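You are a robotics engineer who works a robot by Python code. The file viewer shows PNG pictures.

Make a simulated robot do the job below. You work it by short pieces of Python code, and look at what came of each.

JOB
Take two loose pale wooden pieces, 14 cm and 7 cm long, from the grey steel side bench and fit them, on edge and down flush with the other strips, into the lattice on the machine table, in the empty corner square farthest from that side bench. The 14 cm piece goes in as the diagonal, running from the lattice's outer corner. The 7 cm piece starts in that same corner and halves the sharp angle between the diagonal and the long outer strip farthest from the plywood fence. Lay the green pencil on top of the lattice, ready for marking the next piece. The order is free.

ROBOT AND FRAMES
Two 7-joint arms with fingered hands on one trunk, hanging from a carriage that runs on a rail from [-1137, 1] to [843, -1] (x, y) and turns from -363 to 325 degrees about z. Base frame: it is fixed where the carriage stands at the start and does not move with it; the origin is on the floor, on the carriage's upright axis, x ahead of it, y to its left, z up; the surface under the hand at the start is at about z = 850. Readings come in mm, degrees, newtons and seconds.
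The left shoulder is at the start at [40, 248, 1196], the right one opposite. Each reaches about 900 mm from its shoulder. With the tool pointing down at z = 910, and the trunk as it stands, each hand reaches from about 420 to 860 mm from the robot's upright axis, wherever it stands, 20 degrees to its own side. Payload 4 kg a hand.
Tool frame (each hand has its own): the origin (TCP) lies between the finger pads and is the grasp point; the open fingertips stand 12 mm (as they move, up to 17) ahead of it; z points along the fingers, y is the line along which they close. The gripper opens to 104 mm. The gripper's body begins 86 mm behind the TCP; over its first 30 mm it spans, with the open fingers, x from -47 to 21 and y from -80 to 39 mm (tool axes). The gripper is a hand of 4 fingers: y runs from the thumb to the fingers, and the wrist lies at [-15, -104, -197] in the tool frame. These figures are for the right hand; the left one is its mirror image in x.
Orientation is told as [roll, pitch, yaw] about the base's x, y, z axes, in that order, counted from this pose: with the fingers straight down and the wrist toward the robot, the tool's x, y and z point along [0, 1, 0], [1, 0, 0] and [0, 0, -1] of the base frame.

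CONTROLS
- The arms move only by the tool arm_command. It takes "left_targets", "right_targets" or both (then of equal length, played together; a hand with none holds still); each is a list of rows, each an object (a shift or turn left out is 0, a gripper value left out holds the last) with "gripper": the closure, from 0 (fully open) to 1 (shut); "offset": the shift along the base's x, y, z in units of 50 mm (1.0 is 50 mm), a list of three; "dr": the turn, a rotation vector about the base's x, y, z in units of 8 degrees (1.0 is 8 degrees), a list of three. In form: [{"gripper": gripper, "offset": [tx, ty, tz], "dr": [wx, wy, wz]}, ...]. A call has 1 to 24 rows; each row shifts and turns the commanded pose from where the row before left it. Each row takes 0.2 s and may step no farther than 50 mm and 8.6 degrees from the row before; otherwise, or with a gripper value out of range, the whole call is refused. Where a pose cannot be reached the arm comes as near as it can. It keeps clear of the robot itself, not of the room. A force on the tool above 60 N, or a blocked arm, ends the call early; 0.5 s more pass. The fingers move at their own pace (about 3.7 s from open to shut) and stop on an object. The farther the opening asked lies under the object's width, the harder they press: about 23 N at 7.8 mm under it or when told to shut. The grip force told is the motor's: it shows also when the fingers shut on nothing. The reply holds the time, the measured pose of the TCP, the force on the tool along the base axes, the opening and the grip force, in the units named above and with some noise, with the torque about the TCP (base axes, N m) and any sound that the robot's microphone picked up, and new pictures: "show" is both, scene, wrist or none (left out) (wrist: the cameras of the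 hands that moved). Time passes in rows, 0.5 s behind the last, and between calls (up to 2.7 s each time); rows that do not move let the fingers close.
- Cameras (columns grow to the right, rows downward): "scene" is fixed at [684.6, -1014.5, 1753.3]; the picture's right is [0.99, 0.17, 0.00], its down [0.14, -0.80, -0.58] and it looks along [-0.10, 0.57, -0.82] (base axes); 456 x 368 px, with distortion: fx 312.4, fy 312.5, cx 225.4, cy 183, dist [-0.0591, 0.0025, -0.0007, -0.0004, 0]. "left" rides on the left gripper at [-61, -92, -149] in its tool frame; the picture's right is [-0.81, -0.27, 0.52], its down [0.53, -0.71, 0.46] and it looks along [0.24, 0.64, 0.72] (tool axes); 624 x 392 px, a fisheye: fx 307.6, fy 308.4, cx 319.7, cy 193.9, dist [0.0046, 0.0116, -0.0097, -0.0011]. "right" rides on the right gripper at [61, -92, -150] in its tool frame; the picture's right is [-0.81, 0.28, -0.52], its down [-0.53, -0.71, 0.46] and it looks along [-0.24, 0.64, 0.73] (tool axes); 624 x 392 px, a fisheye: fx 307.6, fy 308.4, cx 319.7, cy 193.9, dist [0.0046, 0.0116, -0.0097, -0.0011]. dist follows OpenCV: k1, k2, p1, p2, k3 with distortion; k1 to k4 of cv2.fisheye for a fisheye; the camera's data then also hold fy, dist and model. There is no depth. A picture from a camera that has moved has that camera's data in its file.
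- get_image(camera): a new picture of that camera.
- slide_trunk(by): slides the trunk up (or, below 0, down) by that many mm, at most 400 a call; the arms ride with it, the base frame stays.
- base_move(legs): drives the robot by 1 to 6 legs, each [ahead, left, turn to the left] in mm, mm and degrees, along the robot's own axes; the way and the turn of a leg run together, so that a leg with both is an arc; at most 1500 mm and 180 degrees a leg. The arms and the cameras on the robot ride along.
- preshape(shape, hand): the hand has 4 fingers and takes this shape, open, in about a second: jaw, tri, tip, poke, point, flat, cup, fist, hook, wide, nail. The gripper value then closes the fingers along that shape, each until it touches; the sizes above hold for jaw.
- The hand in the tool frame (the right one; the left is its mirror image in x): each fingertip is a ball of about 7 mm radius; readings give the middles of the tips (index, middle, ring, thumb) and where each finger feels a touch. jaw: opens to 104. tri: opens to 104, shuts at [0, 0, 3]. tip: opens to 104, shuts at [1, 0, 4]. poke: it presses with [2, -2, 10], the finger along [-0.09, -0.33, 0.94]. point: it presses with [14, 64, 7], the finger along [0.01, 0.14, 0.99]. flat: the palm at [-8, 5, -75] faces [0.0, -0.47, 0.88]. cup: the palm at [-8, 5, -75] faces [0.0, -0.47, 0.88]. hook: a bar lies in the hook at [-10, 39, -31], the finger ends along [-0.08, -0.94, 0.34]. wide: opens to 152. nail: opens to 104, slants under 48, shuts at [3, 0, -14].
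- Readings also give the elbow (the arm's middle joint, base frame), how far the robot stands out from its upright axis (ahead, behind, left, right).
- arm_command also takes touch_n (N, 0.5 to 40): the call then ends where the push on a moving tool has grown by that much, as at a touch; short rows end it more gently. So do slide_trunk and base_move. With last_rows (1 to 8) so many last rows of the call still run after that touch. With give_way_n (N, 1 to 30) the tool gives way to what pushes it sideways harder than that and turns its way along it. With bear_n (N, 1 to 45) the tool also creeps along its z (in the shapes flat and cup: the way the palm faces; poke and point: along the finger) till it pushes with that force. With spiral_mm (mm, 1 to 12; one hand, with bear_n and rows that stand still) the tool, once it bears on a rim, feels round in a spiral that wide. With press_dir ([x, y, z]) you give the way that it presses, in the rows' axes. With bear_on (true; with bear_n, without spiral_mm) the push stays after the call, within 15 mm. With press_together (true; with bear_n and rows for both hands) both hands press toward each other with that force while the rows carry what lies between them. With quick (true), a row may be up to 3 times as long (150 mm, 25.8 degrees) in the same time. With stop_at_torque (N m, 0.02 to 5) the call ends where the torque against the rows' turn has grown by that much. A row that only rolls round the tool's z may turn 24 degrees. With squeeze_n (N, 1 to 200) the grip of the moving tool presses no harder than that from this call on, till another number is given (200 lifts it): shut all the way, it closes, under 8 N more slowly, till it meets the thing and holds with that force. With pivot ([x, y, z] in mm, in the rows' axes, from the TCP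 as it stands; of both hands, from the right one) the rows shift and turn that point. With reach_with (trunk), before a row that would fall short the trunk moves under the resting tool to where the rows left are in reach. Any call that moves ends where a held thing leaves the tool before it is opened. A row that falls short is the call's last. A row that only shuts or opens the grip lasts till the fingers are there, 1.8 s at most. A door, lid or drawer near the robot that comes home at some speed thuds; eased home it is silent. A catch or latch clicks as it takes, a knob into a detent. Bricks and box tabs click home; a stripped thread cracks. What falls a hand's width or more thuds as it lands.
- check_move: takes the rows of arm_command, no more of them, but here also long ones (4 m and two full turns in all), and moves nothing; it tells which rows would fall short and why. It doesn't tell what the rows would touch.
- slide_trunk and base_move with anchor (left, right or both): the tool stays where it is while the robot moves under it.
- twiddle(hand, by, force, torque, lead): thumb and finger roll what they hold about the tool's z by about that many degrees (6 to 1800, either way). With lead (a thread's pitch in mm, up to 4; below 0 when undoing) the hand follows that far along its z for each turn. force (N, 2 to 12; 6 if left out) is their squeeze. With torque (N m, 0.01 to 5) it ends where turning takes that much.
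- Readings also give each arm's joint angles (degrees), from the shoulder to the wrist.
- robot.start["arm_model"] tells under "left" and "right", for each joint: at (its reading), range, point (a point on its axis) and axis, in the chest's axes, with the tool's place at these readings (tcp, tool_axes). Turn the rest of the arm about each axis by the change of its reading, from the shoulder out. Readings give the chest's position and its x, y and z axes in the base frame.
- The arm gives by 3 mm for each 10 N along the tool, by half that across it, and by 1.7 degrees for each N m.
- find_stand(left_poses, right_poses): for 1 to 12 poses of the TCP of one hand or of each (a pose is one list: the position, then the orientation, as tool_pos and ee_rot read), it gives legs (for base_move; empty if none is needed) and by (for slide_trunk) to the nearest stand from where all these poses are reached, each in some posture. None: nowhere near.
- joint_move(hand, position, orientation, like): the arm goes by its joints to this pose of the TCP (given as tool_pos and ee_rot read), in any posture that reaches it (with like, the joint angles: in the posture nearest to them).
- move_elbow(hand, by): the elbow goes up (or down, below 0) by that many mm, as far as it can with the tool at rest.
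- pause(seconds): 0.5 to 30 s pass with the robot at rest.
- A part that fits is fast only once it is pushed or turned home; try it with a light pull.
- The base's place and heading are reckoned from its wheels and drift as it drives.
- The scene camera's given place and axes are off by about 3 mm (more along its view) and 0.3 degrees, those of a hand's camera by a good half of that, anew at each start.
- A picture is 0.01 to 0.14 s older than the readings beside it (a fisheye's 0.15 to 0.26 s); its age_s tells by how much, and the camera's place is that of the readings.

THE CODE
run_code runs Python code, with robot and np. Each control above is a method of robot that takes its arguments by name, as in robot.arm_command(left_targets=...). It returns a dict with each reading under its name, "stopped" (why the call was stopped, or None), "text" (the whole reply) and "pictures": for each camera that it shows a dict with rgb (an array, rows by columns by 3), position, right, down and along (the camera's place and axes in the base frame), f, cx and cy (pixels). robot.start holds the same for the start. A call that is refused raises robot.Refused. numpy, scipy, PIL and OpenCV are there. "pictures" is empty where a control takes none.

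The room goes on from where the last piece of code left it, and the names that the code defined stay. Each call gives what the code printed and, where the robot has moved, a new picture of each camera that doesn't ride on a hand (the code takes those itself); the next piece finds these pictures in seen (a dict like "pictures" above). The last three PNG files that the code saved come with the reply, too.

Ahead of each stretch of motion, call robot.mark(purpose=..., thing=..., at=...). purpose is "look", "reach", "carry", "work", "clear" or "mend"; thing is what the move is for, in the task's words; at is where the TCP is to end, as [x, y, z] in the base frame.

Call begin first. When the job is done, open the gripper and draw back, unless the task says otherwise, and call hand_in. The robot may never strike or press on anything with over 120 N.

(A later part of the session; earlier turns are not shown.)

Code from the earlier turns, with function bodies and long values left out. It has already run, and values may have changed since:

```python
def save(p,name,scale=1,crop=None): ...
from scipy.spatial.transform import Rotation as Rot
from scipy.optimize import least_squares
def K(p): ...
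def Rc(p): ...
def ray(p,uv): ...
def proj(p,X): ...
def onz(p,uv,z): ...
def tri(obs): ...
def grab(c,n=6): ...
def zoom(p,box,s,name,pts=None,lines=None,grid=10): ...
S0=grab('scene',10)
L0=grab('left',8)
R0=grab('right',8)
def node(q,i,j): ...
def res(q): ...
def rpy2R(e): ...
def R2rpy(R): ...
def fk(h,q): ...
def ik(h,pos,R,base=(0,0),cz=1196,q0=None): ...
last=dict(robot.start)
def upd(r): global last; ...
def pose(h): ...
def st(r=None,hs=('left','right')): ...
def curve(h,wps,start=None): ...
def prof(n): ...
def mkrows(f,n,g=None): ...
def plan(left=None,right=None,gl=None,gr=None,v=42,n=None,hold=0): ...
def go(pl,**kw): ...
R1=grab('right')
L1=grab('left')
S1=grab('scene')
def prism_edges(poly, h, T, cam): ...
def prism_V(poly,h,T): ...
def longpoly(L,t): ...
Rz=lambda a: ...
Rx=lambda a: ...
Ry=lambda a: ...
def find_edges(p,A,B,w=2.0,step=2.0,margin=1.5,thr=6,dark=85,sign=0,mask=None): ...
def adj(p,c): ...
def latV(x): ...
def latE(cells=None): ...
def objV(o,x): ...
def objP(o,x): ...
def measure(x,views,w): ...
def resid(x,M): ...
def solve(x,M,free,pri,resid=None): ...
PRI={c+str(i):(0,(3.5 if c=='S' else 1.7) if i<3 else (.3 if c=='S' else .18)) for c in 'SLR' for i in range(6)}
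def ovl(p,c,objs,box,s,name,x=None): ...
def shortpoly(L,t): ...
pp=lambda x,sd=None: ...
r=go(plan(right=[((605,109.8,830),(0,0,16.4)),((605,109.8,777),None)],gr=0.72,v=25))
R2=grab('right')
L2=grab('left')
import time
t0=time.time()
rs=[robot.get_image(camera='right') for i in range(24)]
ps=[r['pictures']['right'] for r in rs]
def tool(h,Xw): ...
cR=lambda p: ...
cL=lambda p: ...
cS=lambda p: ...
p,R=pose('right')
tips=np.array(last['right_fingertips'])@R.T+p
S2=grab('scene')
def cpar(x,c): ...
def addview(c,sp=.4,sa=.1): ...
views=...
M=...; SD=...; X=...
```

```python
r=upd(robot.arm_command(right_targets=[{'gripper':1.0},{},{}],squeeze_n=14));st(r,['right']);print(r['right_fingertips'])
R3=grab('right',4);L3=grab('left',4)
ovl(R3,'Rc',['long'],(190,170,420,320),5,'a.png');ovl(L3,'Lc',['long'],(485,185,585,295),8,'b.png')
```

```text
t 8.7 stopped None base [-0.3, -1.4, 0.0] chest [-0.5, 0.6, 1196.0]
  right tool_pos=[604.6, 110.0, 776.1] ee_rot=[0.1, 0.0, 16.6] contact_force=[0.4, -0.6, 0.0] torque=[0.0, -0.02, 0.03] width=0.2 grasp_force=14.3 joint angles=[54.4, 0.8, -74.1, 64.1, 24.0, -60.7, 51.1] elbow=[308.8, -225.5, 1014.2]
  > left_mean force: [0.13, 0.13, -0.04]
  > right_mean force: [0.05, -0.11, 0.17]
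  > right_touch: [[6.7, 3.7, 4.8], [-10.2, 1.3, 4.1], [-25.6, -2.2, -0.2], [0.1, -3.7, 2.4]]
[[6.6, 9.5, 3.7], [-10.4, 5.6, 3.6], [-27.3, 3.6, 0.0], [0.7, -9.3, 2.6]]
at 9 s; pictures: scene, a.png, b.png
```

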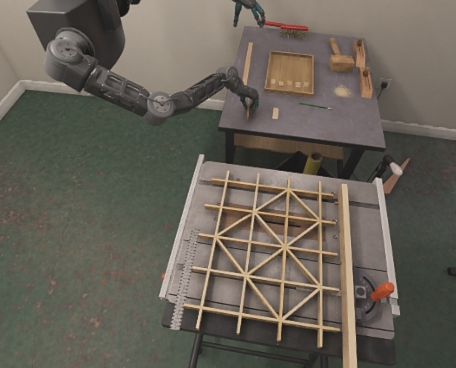

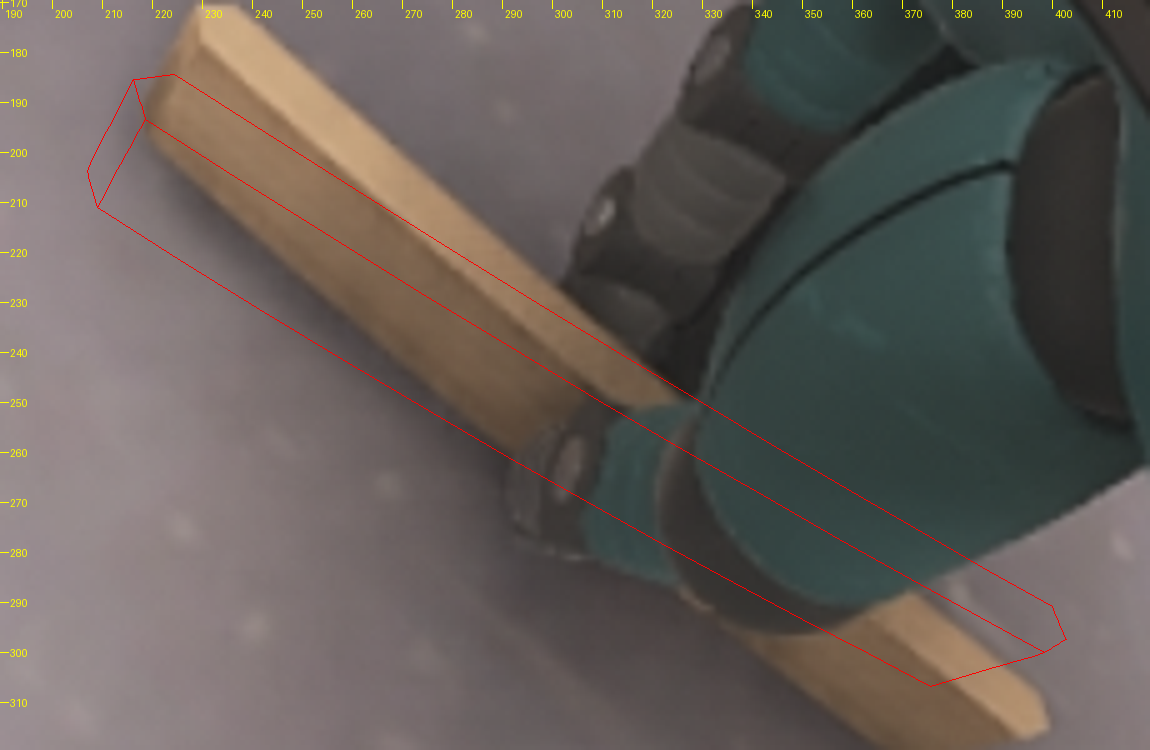

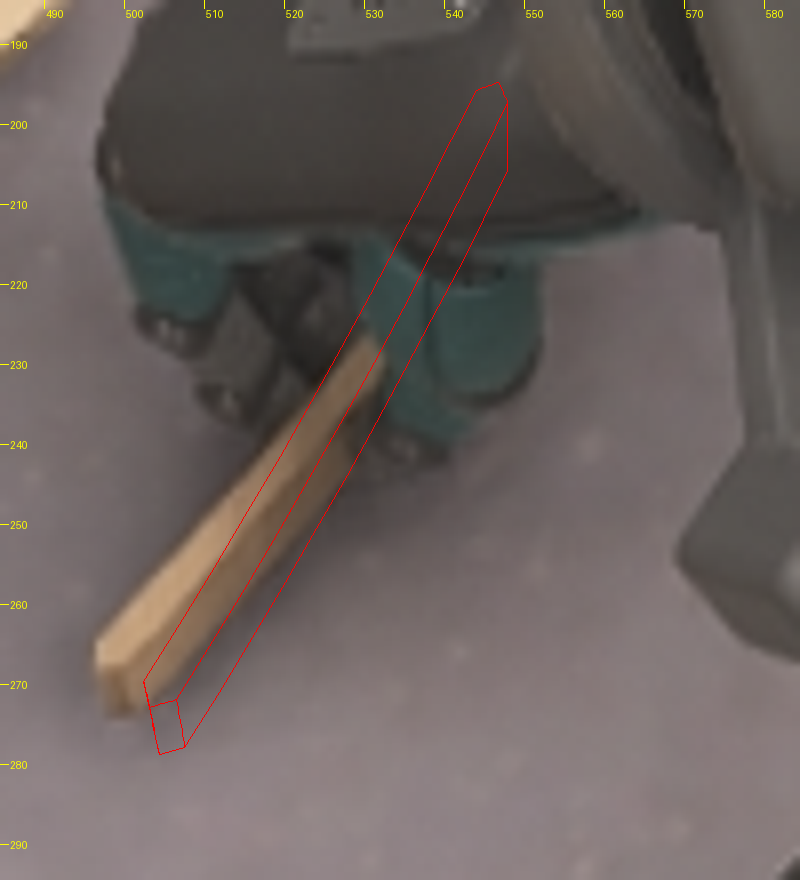

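```python
def intool(h,p):
    t,R=pose(h);q=dict(p);q['position']=(np.array(p['position'])-t)@R
    for k in ['right','down','along']:q[k]=np.array(p[k])@R
    return q
for h,p in [('right',R3),('left',L3)]:
    q=intool(h,p);print(q['position'],Rc(q).round(4).tolist())
CT={h:{k:intool(h,p)[k] for k in ['position','right','down','along']} for h,p in [('right',R3),('left',L3)]}
print(R3['position']-R2['position'],L3['position']-L2['position'],L2['position']-L1['position'])
def T6(v): return Rot.from_euler('xyz',v[3:6],degrees=True).as_matrix(),np.array(v[:3],float)
def fitpose(poly,h,T,cams,ws=(4,2.5,1.5,1.0),prior=(30,30,30,20,20,20),verbose=True,**kw):
    # cams: calibrated picture dicts; T initial (R,t); update in local frame
    v=np.zeros(6);mk=lambda v:(T[0]@T6(v)[0],T[1]+T[0]@v[:3])
    for w in ws:
        Ms=[]
        for q in cams:
            V=prism_V(poly,h,mk(v));rows=[]
            for a,b in prism_edges(poly,h,mk(v),q['position']):rows+=[(a,b,*e) for e in find_edges(q,V[a],V[b],w=w,step=1.5,margin=1.2,mask=q.get('mask'),**kw)]
            if rows:Ms.append((q,np.array(rows)))
        def rr(v):
            V=prism_V(poly,h,mk(v));o=[]
            for q,m in Ms:
                A=V[m[:,0].astype(int)];B=V[m[:,1].astype(int)];o.append(((proj(q,A+(B-A)*m[:,2:3])-m[:,3:5])*m[:,5:7]).sum(1))
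            return o
        def f(v):
            r=np.concatenate(rr(v));return np.r_[r/(1+(r/(.4*w))**2)**.35/.5,v/np.array(prior)]
        s=least_squares(f,v);v=s.x
    if verbose:print('fit',[(len(r),round(float(np.median(abs(r))),2)) for r in rr(v)],'sd',np.sqrt(np.diag(np.linalg.inv(s.jac.T@s.jac))))
    return mk(v)
def show(q,poly,h,T,box,s,name,extra=[]):
    V=prism_V(poly,h,T);zoom(q,box,s,name,lines=[(V[a],V[b]) for a,b in prism_edges(poly,h,T,q['position'])]+extra)
eul=lambda R:Rot.from_matrix(R).as_euler('xyz',degrees=True)
LP=longpoly(X['L'],X['t']);H=X['h']
T=(Rz(X['a']-10),np.array([X['x']+.5,X['y'],X['bz']+H]))
qa,qb=adj(R3,cpar(X,'Rc')),adj(L3,cpar(X,'Lc'))
T=fitpose(LP,H,T,[qa,qb]);print(T[1],eul(T[0]))
T1=fitpose(LP,H,T,[qa]);print(T1[1],eul(T1[0]))
show(qa,LP,H,T,(200,160,420,330),5,'a.png');show(qb,LP,H,T,(485,185,585,295),8,'b.png')
p,R=pose('right');TH=(R.T@T[0],R.T@(T[1]-p));print(TH)
```

```text
[  61.08  -92.69 -149.59] [[-0.8096, 0.2767, -0.5177], [-0.5341, -0.713, 0.4543], [-0.2434, 0.6442, 0.7251]]
[ -61.82  -92.25 -148.77] [[-0.8111, -0.2745, 0.5165], [0.5314, -0.7148, 0.4546], [0.2444, 0.6432, 0.7257]]
[-0.  0. -0.] [0.  0.1 0.1] [-0.1 -0.5 -0.2]
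fit [(235, 0.09), (58, 0.1)] sd [0.11 0.13 0.19 0.24 0.21 0.14]
[602.77 109.39 783.81] [ 0.79 -0.36 95.59]
fit [(237, 0.09)] sd [0.2  0.23 0.32 0.29 0.38 0.27]
[602.98 109.56 783.49] [ 0.96 -0.02 95.35]
(array([[ 0.98,  0.19, -0.01],
       [ 0.19, -0.98,  0.01],
       [-0.  , -0.01, -1.  ]]), array([-0.05, -1.93, -7.71]))
at 9 s; pictures: a.png, b.png
```

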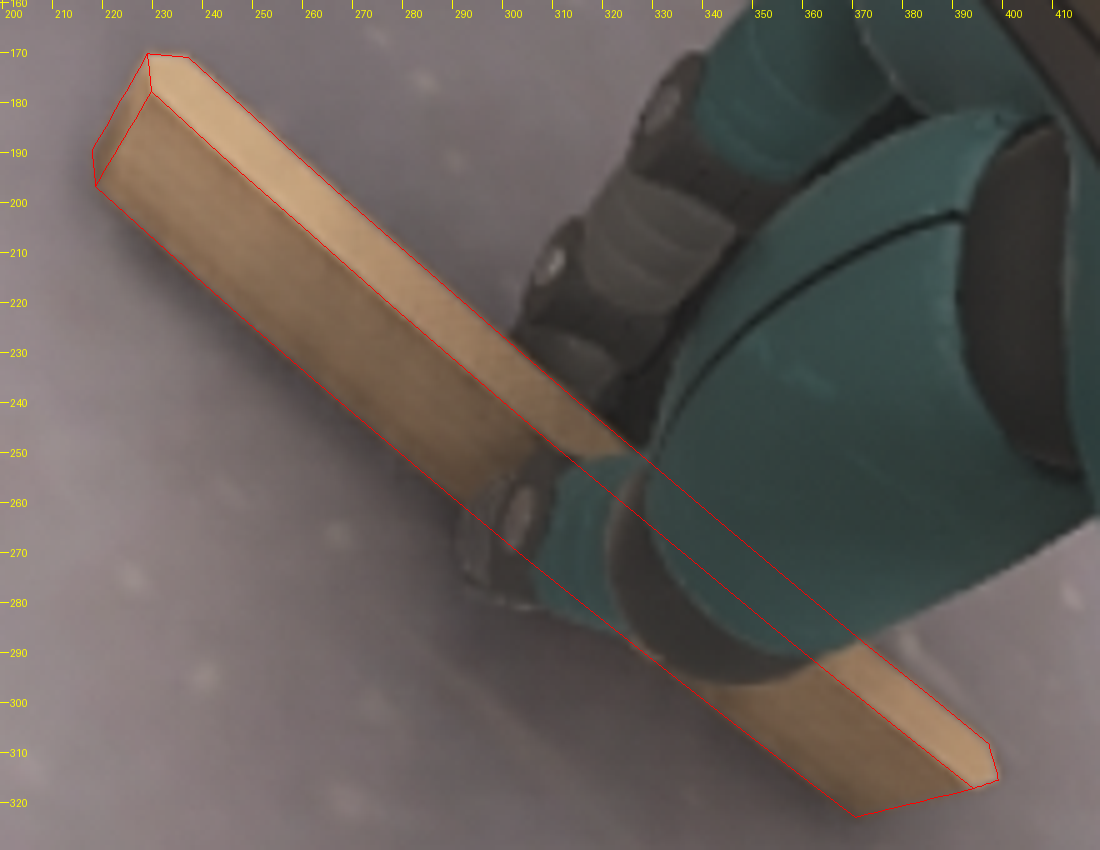

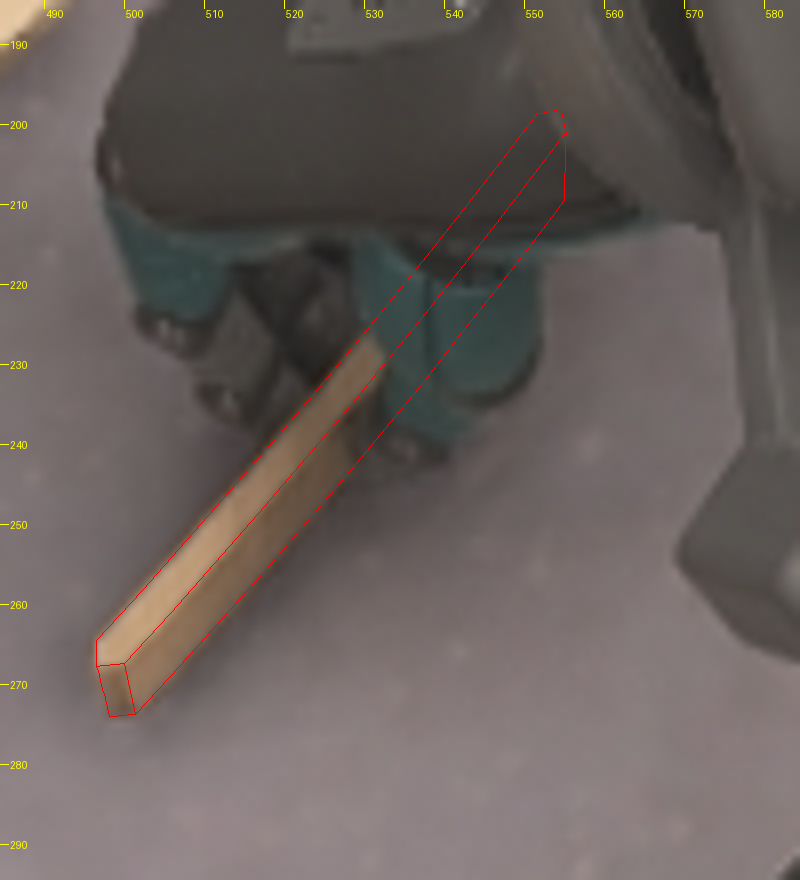

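```python
robot.mark(purpose='carry',thing='14 cm wooden piece',at=[641,-768,875])
pl=plan(right=[((604,108,825),(0,0,16)),((570,-120,950),(0,0,3)),((491,-768,955),(0,0,-33.5))],v=47)
print(len(pl['right_targets']));c=robot.check_move(**pl)['text'];print(c)
if 'every row is in reach' in c:
    r=go(pl);R4=grab('right',4);S4=grab('scene',4);save(R4,'r.png',2)
```

```text
23
every row is in reach
right fingertips at the last pose, as now bent (base frame): [[501.0, -768.0, 952.0], [489.0, -781.0, 952.0], [477.0, -792.0, 956.0], [483.0, -762.0, 953.0]]
Traceback (most recent call last):
  File "code17", line 6, in <module>
    r=go(pl);R4=grab('right',4);S4=grab('scene',4);save(R4,'r.png',2)
  File "code7", line 40, in go
    r=upd(robot.arm_command(**pl,**kw));st(r,[k.split('_')[0] for k in pl]);return r
          ~~~~~~~~~~~~~~~~~^^^^^^^^^^^
Refused: row 5 steps farther than a row can; nothing moved
at 9 s; pictures: scene
```

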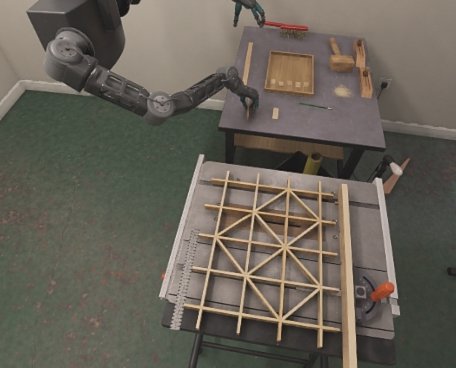

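```python
_curve=curve
def curve(h,wps,start=None):
    f,L=_curve(h,wps,start);us=np.linspace(0,1,200);Fs=[f(u) for u in us]
    d=[max(np.linalg.norm(b[0]-a[0]),5.9*np.degrees(Rot.from_matrix(b[1]@a[1].T).magnitude()),1e-9) for a,b in zip(Fs,Fs[1:])]
    s=np.r_[0,np.cumsum(d)]
    return (lambda u:f(float(np.interp(u*s[-1],s,us)))),s[-1]
pl=plan(right=[((604,108,825),(0,0,16)),((570,-120,950),(0,0,3)),((491,-768,955),(0,0,-33.5))],v=47)
print(len(pl['right_targets']));c=robot.check_move(**pl)['text'];print(c)
if 'every row is in reach' in c:
    r=go(pl);R4=grab('right',4);S4=grab('scene',4);save(R4,'r.png',2)
```

```text
23
every row is in reach
right fingertips at the last pose, as now bent (base frame): [[501.0, -768.0, 952.0], [489.0, -781.0, 952.0], [477.0, -792.0, 956.0], [483.0, -762.0, 953.0]]
t 13.8 stopped None base [-0.3, -1.4, 0.0] chest [0.0, 0.6, 1194.9]
  right tool_pos=[492.4, -769.1, 954.1] ee_rot=[0.3, 0.1, -33.6] contact_force=[-1.0, 0.2, 0.4] torque=[-0.02, -0.01, 0.06] width=0.1 grasp_force=13.6 joint angles=[36.8, 87.5, -41.3, 67.7, 80.0, -49.3, 17.0] elbow=[80.4, -573.4, 1182.1]
  > right_touch: [[6.3, 3.9, 3.9], [-10.5, -0.4, 3.2], [-26.3, -3.5, 0.1], [-0.9, -4.8, 3.7]]
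at 14 s; pictures: scene, r.png
```

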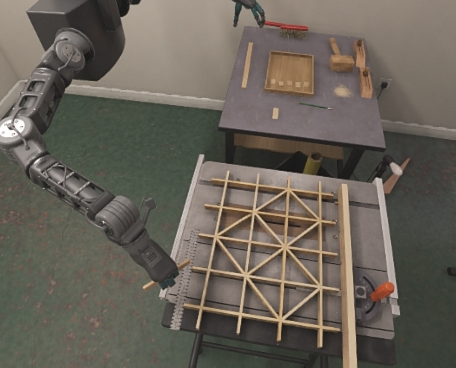

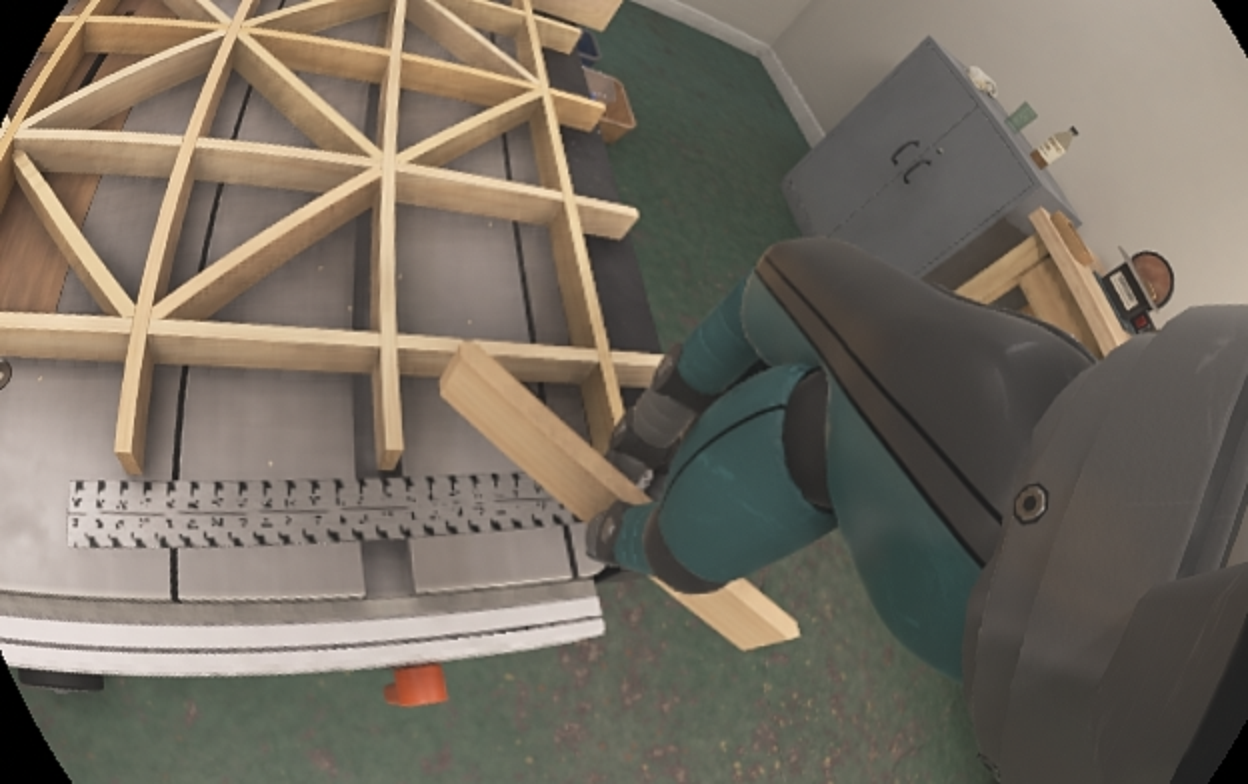

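```python
views.append((R4,'Rd',['lat']));addview('Rd')
for w in [3,1.5,1.0]:
    M=measure(X,views[:-1],1.0)+measure(X,views[-1:],w);X,SD=solve(X,M,list(X),PRI)
pp({k:v for k,v in X.items() if '_' not in k or 'Rd' in k},SD)
print([(m[1],m[2],len(r),round(float(np.median(abs(r))),2)) for m,r in zip(M,resid(X,M))])
LP=longpoly(X['L'],X['t']);H=X['h']
p,R=pose('right');T=(R@TH[0],p+R@TH[1]);qa=adj(R4,cpar(X,'Rd'))
T=fitpose(LP,H,T,[qa]);print(T[1],eul(T[0]))
TH=(R.T@T[0],R.T@(T[1]-p));print(eul(TH[0]),TH[1])
V=latV(X);show(qa,LP,H,T,(160,50,420,330),4,'a.png',extra=[(V[a],V[b],'blue') for a,b in latE([(0,0),(0,1),(1,0),(1,1),(-1,0)])])
show(cS(S4),LP,H,T,(130,240,230,320),10,'b.png')
```

```text
lx=587.97(1.15), ly=-820.78(1.09), lz=883.11(1.27), la=0.48(0.07), lp=106.29(0.18), lt=7.13(0.06), L=140.15(0.51), t=7.03(0.07), h=23.52(0.15), a=106.42(0.10), x=603.75(1.05), y=109.86(1.01), bz=758.70(1.38), sa=89.97(0.31), sL=72.05(0.42), sx=731.18(1.22), sy=110.12(1.13), S0=-0.06(2.20), S1=1.14(1.98), S2=-0.65(1.93), S3=0.05(0.10), S4=-0.20(0.11), S5=0.06(0.09), L0=0.57(1.12), L1=1.56(1.06), L2=1.42(1.09), L3=0.18(0.10), L4=0.03(0.10), L5=-0.13(0.09), R0=0.97(0.92), R1=-0.79(0.98), R2=-1.58(1.09), R3=0.17(0.07), R4=-0.02(0.07), R5=0.04(0.07), Rd_0=-0.12(0.37), Rd_1=0.07(0.37), Rd_2=0.16(0.36), Rd_3=0.03(0.07), Rd_4=0.10(0.07), Rd_5=-0.01(0.06)
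[('S', 'lat', 334, 0.1), ('S', 'long', 22, 0.19), ('S', 'short', 14, 0.11), ('La', 'lat', 174, 0.06), ('La', 'long', 85, 0.08), ('La', 'short', 44, 0.18), ('Ra', 'lat', 279, 0.12), ('Ra', 'long', 65, 0.1), ('Ra', 'short', 29, 0.12), ('Lb', 'long', 130, 0.05), ('Lb', 'short', 61, 0.12), ('Rb', 'long', 179, 0.12), ('Rb', 'short', 50, 0.26), ('Rc', 'long', 137, 0.08), ('Rc', 'short', 26, 0.14), ('Lc', 'long', 44, 0.05), ('Lc', 'short', 58, 0.14), ('Rd', 'lat', 588, 0.14)]
fit [(279, 0.11)] sd [0.2  0.21 0.3  0.17 0.36 0.24]
[ 489.94 -768.46  961.06] [ 0.62  0.2  44.42]
[-179.54   -0.47   11.98] [-0.79 -2.41 -6.96]
at 14 s; pictures: a.png, b.png
```

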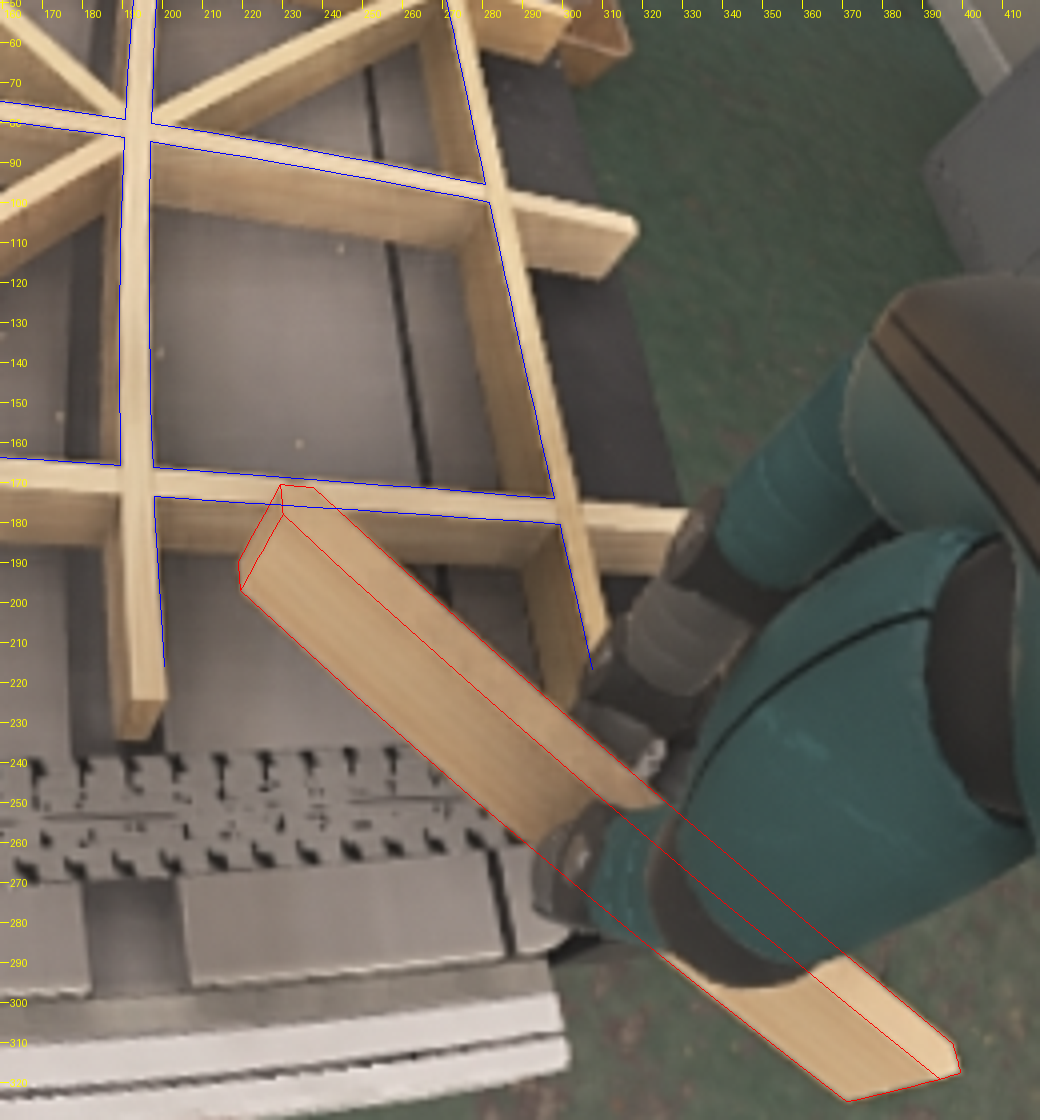

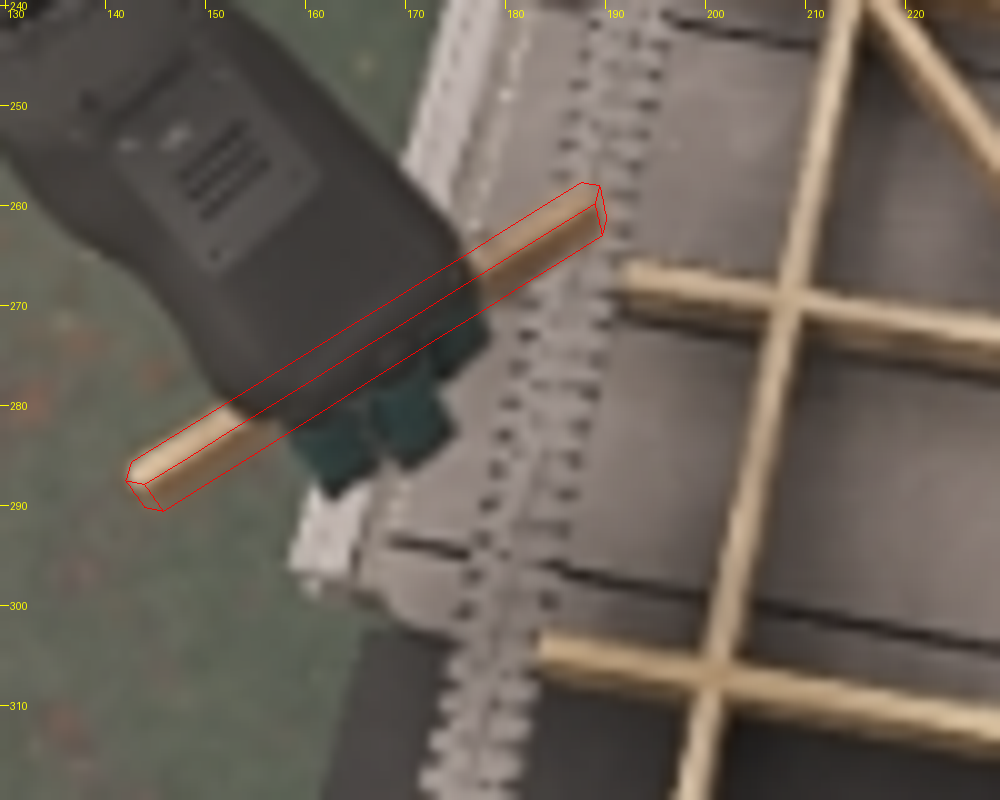

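```python
r=upd(robot.base_move(legs=[[150,0,0]]));st(r)
R5=grab('right',4);S5=grab('scene',4)
def fitlat(q,x0,ws=(5,2.5,1.2,1.0),cells=None,free=('lx','ly','lz','la')):
    # lattice pose (6 dof) as this camera sees it
    y=dict(x0);y.update(lx=0,ly=0,lz=0,la=0);V0=latV(y)
    T=x0.get('T',(Rz(x0['la']),np.array([x0['lx'],x0['ly'],x0['lz']])));c=np.array([53,53,0.]);v=np.zeros(6)
    def mk(v):
        R=T[0]@T6(v)[0];return R,T[1]+T[0]@c+v[:3]-R@c
    for w in ws:
        R,t=mk(v);V=V0@R.T+t;rows=[]
        for a,b in latE(cells):rows+=[(a,b,*e) for e in find_edges(q,V[a],V[b],w=w,step=3,margin=7,sign=1,dark=60,mask=q.get('mask'))]
        m=np.array(rows)
        def rr(v):
            R,t=mk(v);V=V0@R.T+t;A=V[m[:,0].astype(int)];B=V[m[:,1].astype(int)];return ((proj(q,A+(B-A)*m[:,2:3])-m[:,3:5])*m[:,5:7]).sum(1)
        def f(v):
            r=rr(v);return np.r_[r/(1+(r/(.4*w))**2)**.35/.5,v[:3]/20,eul(mk(v)[0])[:2]/.15,v[5]/5]
        s=least_squares(f,v);v=s.x
    print('lat fit',len(m),round(float(np.median(abs(rr(v)))),2),'sd',np.sqrt(np.diag(np.linalg.inv(s.jac.T@s.jac))),'->',mk(v)[1],eul(mk(v)[0]))
    return mk(v)
def latlines(TL,cells=[(0,0),(0,1),(1,0),(1,1),(-1,0),(0,-1),(-1,-1)]):
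    y=dict(X);y.update(lx=0,ly=0,lz=0,la=0);V=latV(y)@TL[0].T+TL[1];return [(V[a],V[b],'blue') for a,b in latE(cells)]
qa=cR(R5);TL=fitlat(qa,X)
p,R=pose('right');T=fitpose(LP,H,(R@TH[0],p+R@TH[1]),[qa],ws=(2,1.2,1));TH=(R.T@T[0],R.T@(T[1]-p));print('in hand',eul(TH[0]),TH[1])
rel=lambda TL,T:(TL[0].T@(T[1]-TL[1]),eul(TL[0].T@T[0]))
print('rel',*rel(TL,T))
show(qa,LP,H,T,(140,130,440,390),4,'a.png',extra=latlines(TL))
```

```text
t 15.6 stopped None base [147.4, -1.5, 0.1] chest [148.1, -0.1, 1195.4]
  left tool_pos=[708.8, 299.2, 1070.7] ee_rot=[0.0, -9.8, -10.0] contact_force=[-0.5, -0.5, -0.5] torque=[0.01, -0.02, -0.03] width=103.6 grasp_force=0.1 joint angles=[52.4, 67.6, -38.4, 117.7, 60.1, -70.5, 33.0] elbow=[316.4, 540.1, 1129.1]
  right tool_pos=[641.5, -768.7, 953.3] ee_rot=[0.2, 0.1, -33.6] contact_force=[0.9, -0.6, -0.2] torque=[0.0, 0.0, -0.02] width=0.1 grasp_force=13.8 joint angles=[36.8, 87.3, -41.2, 67.6, 79.7, -49.3, 17.0] elbow=[225.9, -572.5, 1180.8]
  > right_touch: [[5.6, 4.3, 3.8], [-9.9, 0.1, 3.8], [-26.7, -3.5, -0.4], [-1.2, -5.6, 2.4]]
lat fit 1052 0.16 sd [0.03 0.03 0.08 0.03 0.02 0.01] -> [ 586.67 -821.31  882.72] [0.05 0.08 0.42]
fit [(247, 0.11)] sd [0.25 0.26 0.37 0.2  0.45 0.31]
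in hand [179.2   -0.54  11.42] [ 0.13 -2.58 -9.71]
rel [53.04 53.79 80.32] [-0.75  0.34 44.55]
at 16 s; pictures: scene, a.png
```

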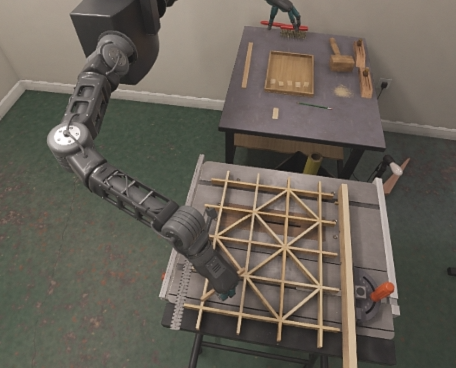

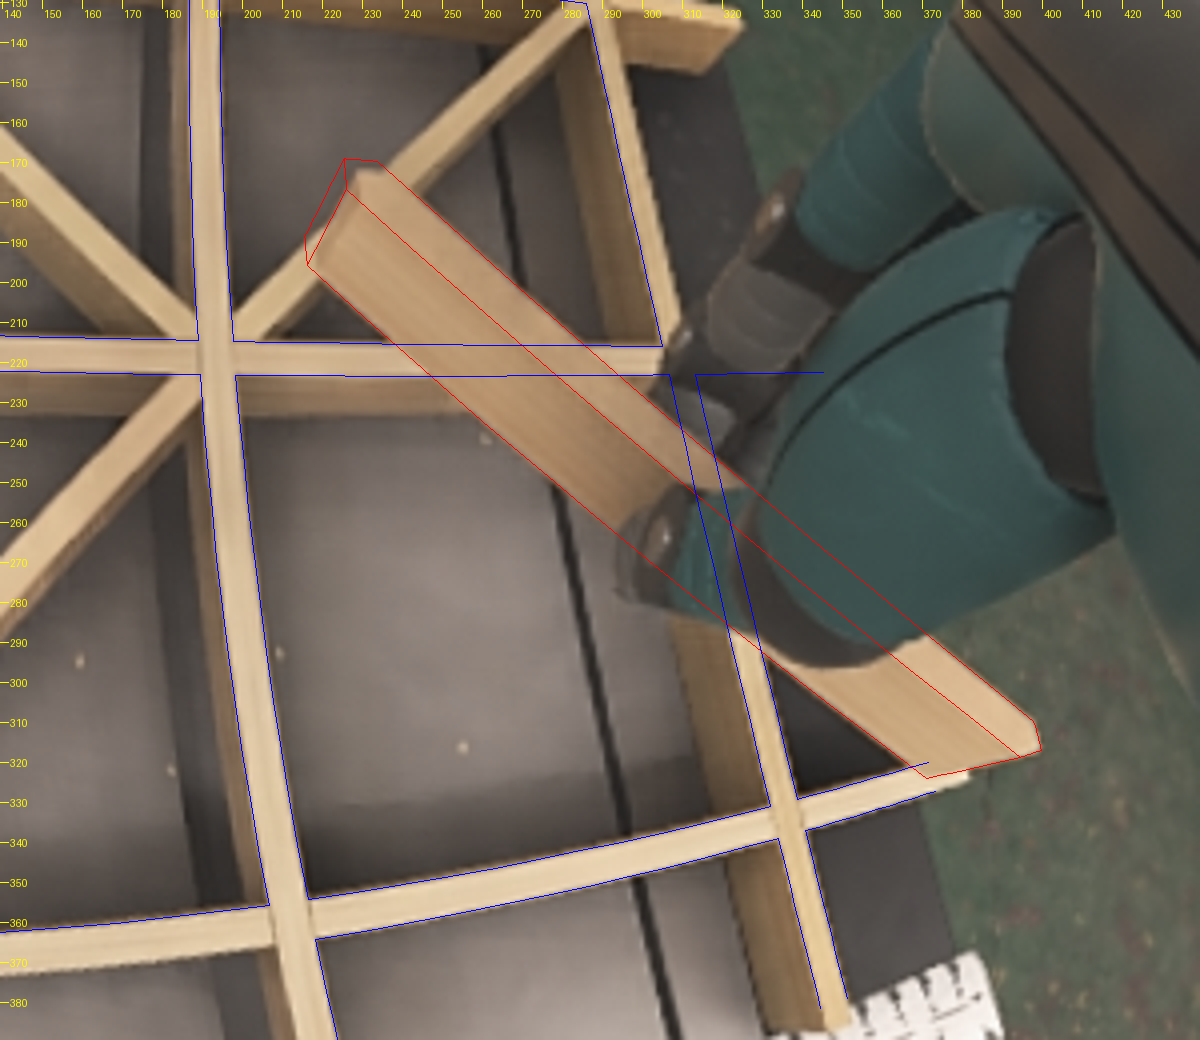

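```python
def toC(q,T): return Rc(q)@T[0],Rc(q)@(T[1]-q['position'])
def frC(q,T): return Rc(q).T@T[0],Rc(q).T@T[1]+q['position']
q4=adj(R4,cpar(X,'Rd'));T4=fitpose(LP,H,(Rot.from_euler('xyz',[.62,.2,44.42],degrees=True).as_matrix(),np.array([489.94,-768.46,961.06])),[q4],ws=(1,));TC=toC(q4,T4)
T=fitpose(LP,H,frC(qa,TC),[qa],ws=(1.2,1));print('rel',*rel(TL,T),'| unchanged-grip',*rel(TL,frC(qa,TC)))
TC=toC(qa,T)
def aim(h,T,TL,relp,relR):
    # tool pose that brings the held thing from T to the pose (relR,relp) in the lattice frame
    Rg,pg=TL[0]@relR,TL[1]+TL[0]@np.array(relp);D=Rg@T[0].T;p,R=pose(h);return pg+D@(p-T[1]),D@R
c=X['lp']/2
tp,tR=aim('right',T,TL,(c,c,H+4),Rz(45));print(tp,R2rpy(tR))
r=go(plan(right=[(tp,tR)],v=20))
R6=grab('right',4);S6=grab('scene',4)
qa=cR(R6);X['T']=TL;TL=fitlat(qa,X);del X['T']
T=fitpose(LP,H,frC(qa,TC),[qa],ws=(1.2,1));print('rel',*rel(TL,T),'| unchanged-grip',*rel(TL,frC(qa,TC)))
show(qa,LP,H,T,(180,140,420,340),5,'a.png',extra=latlines(TL));zoom(qa,(180,140,420,340),5,'b.png')
```

```text
fit [(280, 0.11)] sd [0.2  0.21 0.29 0.17 0.36 0.24]
fit [(257, 0.12)] sd [0.2  0.25 0.37 0.21 0.4  0.27]
rel [52.07 51.23 78.66] [-0.41 -0.85 45.34] | unchanged-grip [53.07 51.2  78.13] [ 0.38  0.28 43.92]
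[ 642.37 -766.8   902.1 ] [ -0.56   0.66 -33.94]
t 16.8 stopped None base [147.7, -1.5, 0.1] chest [150.3, -0.5, 1194.8]
  right tool_pos=[643.1, -767.4, 902.2] ee_rot=[-0.4, 0.7, -34.1] contact_force=[-0.5, 0.3, 0.2] torque=[-0.01, -0.01, 0.0] width=0.1 grasp_force=14.1 joint angles=[34.0, 84.2, -43.1, 65.4, 77.8, -44.9, 18.7] elbow=[237.5, -566.9, 1162.6]
  > right_touch: [[5.9, 3.8, 4.0], [-9.4, -0.1, 4.2], [-27.2, -2.7, -0.3], [-0.8, -5.1, 2.8]]
lat fit 1069 0.17 sd [0.03 0.03 0.06 0.02 0.02 0.01] -> [ 586.06 -821.61  881.13] [ 0.03 -0.03  0.46]
fit [(237, 0.1)] sd [0.19 0.24 0.35 0.18 0.38 0.25]
rel [53.59 52.76 27.88] [ 0.4   0.31 44.48] | unchanged-grip [53.16 52.99 28.61] [ 0.14 -0.11 44.78]
at 17 s; pictures: scene, a.png, b.png
```

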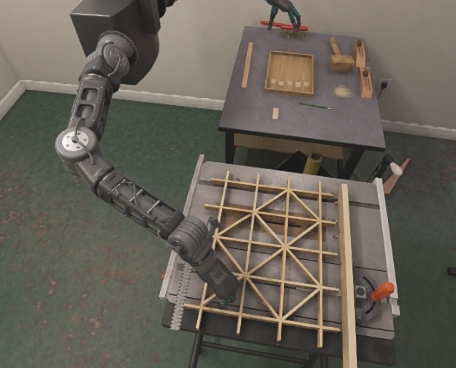

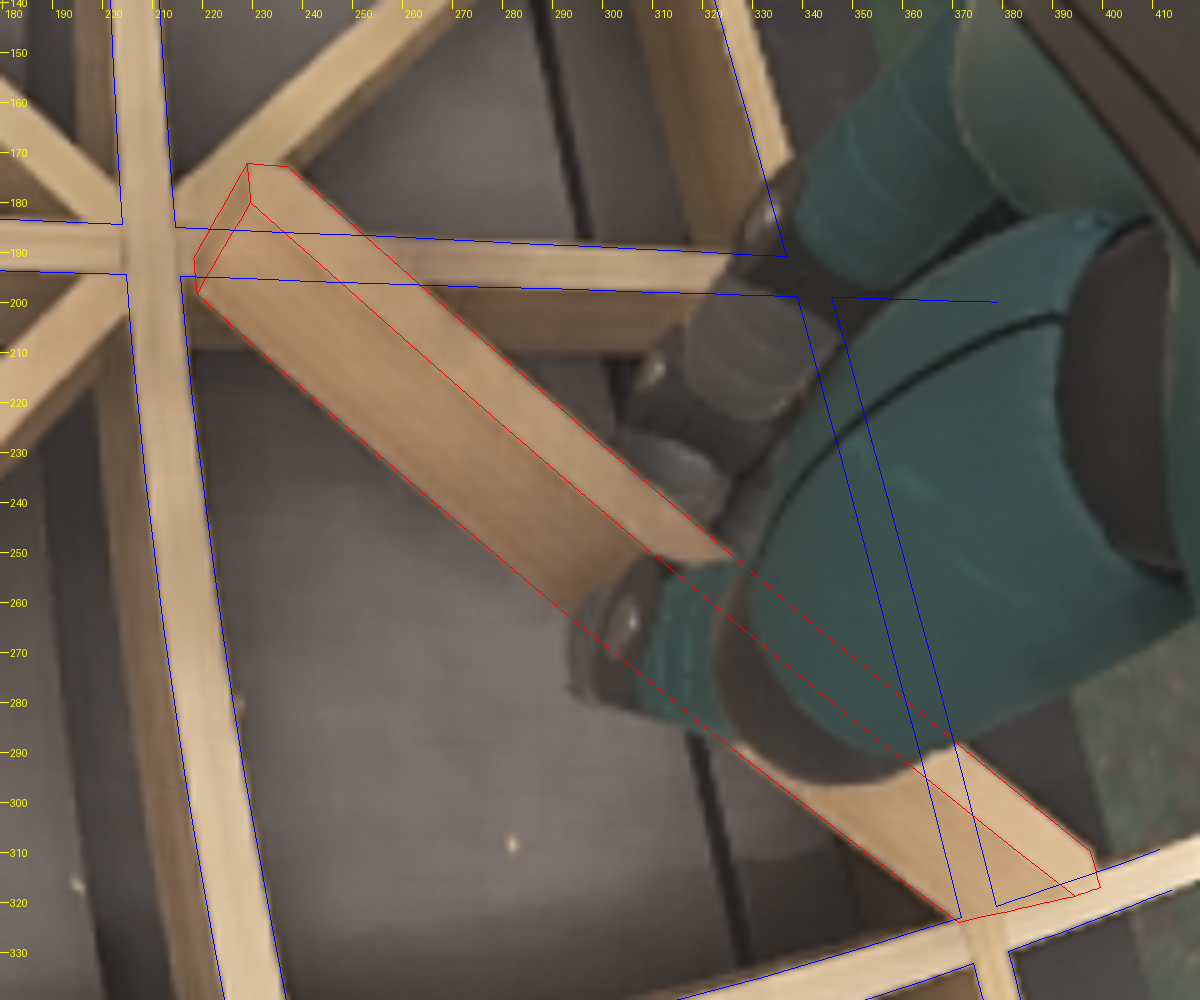

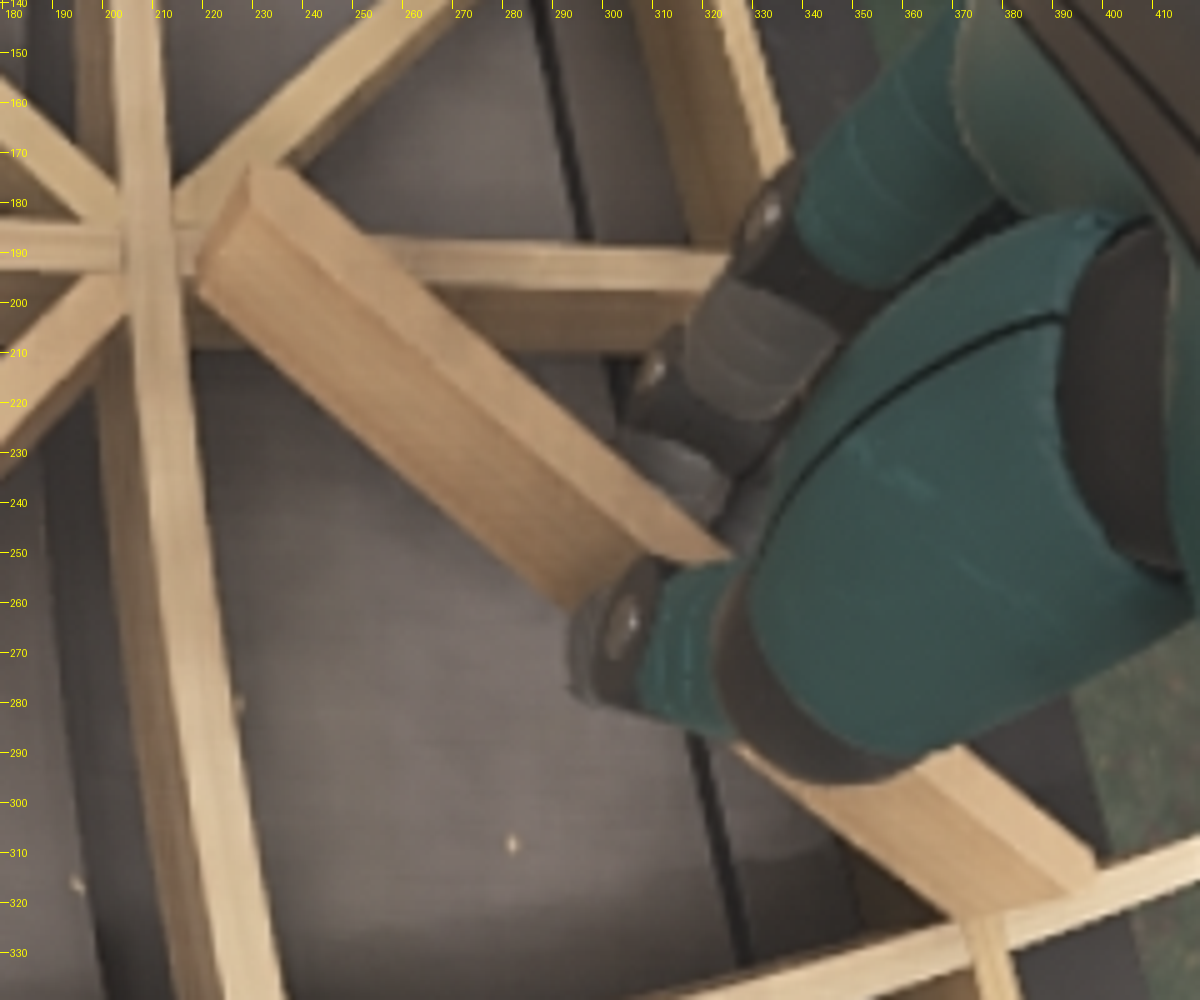

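```python
def inlat(q,TL):
    o=dict(q);o['position']=TL[0].T@(q['position']-TL[1])
    for k in ['right','down','along']:o[k]=TL[0].T@q[k]
    return o
near=[(i,j) for i in (-1,0,1,2) for j in (-1,0,1,2)]
qs=cS(S6);TLs=fitlat(qs,X,ws=(1.2,1));qsl=inlat(qs,TLs);qal=inlat(qa,TL)
Tl=(TL[0].T@T[0],TL[0].T@(T[1]-TL[1]))
for L_ in [138.5,139.3,140.15]:
    for cams in ([qal],[qal,qsl,qsl,qsl]):
        t=fitpose(longpoly(L_,X['t']),H,Tl,cams,ws=(1,1));print(L_,len(cams),t[1],eul(t[0]))
I=(np.eye(3),np.zeros(3))
show(qsl,LP,H,Tl,(185,255,260,325),14,'a.png',extra=latlines(I));zoom(qa,(350,290,410,340),18,'b.png');zoom(qa,(195,160,255,215),18,'c.png')
```

```text
lat fit 305 0.12 sd [0.21 0.36 1.04 0.11 0.13 0.06] -> [ 587.73 -820.65  883.19] [-0.03 -0.03  0.42]
fit [(222, 0.11)] sd [0.22 0.25 0.37 0.18 0.44 0.28]
138.5 1 [53.43 53.88 29.27] [ 0.07  0.78 44.2 ]
fit [(213, 0.11), (24, 0.1), (24, 0.1), (24, 0.1)] sd [0.19 0.11 0.17 0.16 0.21 0.13]
138.5 4 [53.25 52.31 27.76] [ 0.46  0.43 44.39]
fit [(233, 0.11)] sd [0.2  0.24 0.35 0.18 0.39 0.26]
139.3 1 [53.48 53.4  28.68] [ 0.21  0.5  44.37]
fit [(233, 0.11), (24, 0.12), (24, 0.12), (24, 0.12)] sd [0.11 0.12 0.18 0.16 0.2  0.13]
139.3 4 [53.99 53.03 27.74] [ 0.45  0.48 44.36]
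fit [(236, 0.11)] sd [0.2  0.24 0.36 0.19 0.39 0.25]
140.15 1 [53.6  52.76 27.87] [ 0.4   0.33 44.47]
fit [(236, 0.1), (25, 0.09), (25, 0.09), (25, 0.09)] sd [0.11 0.11 0.17 0.16 0.19 0.12]
140.15 4 [53.74 52.69 27.64] [ 0.47  0.41 44.41]
at 17 s; pictures: a.png, b.png, c.png
```

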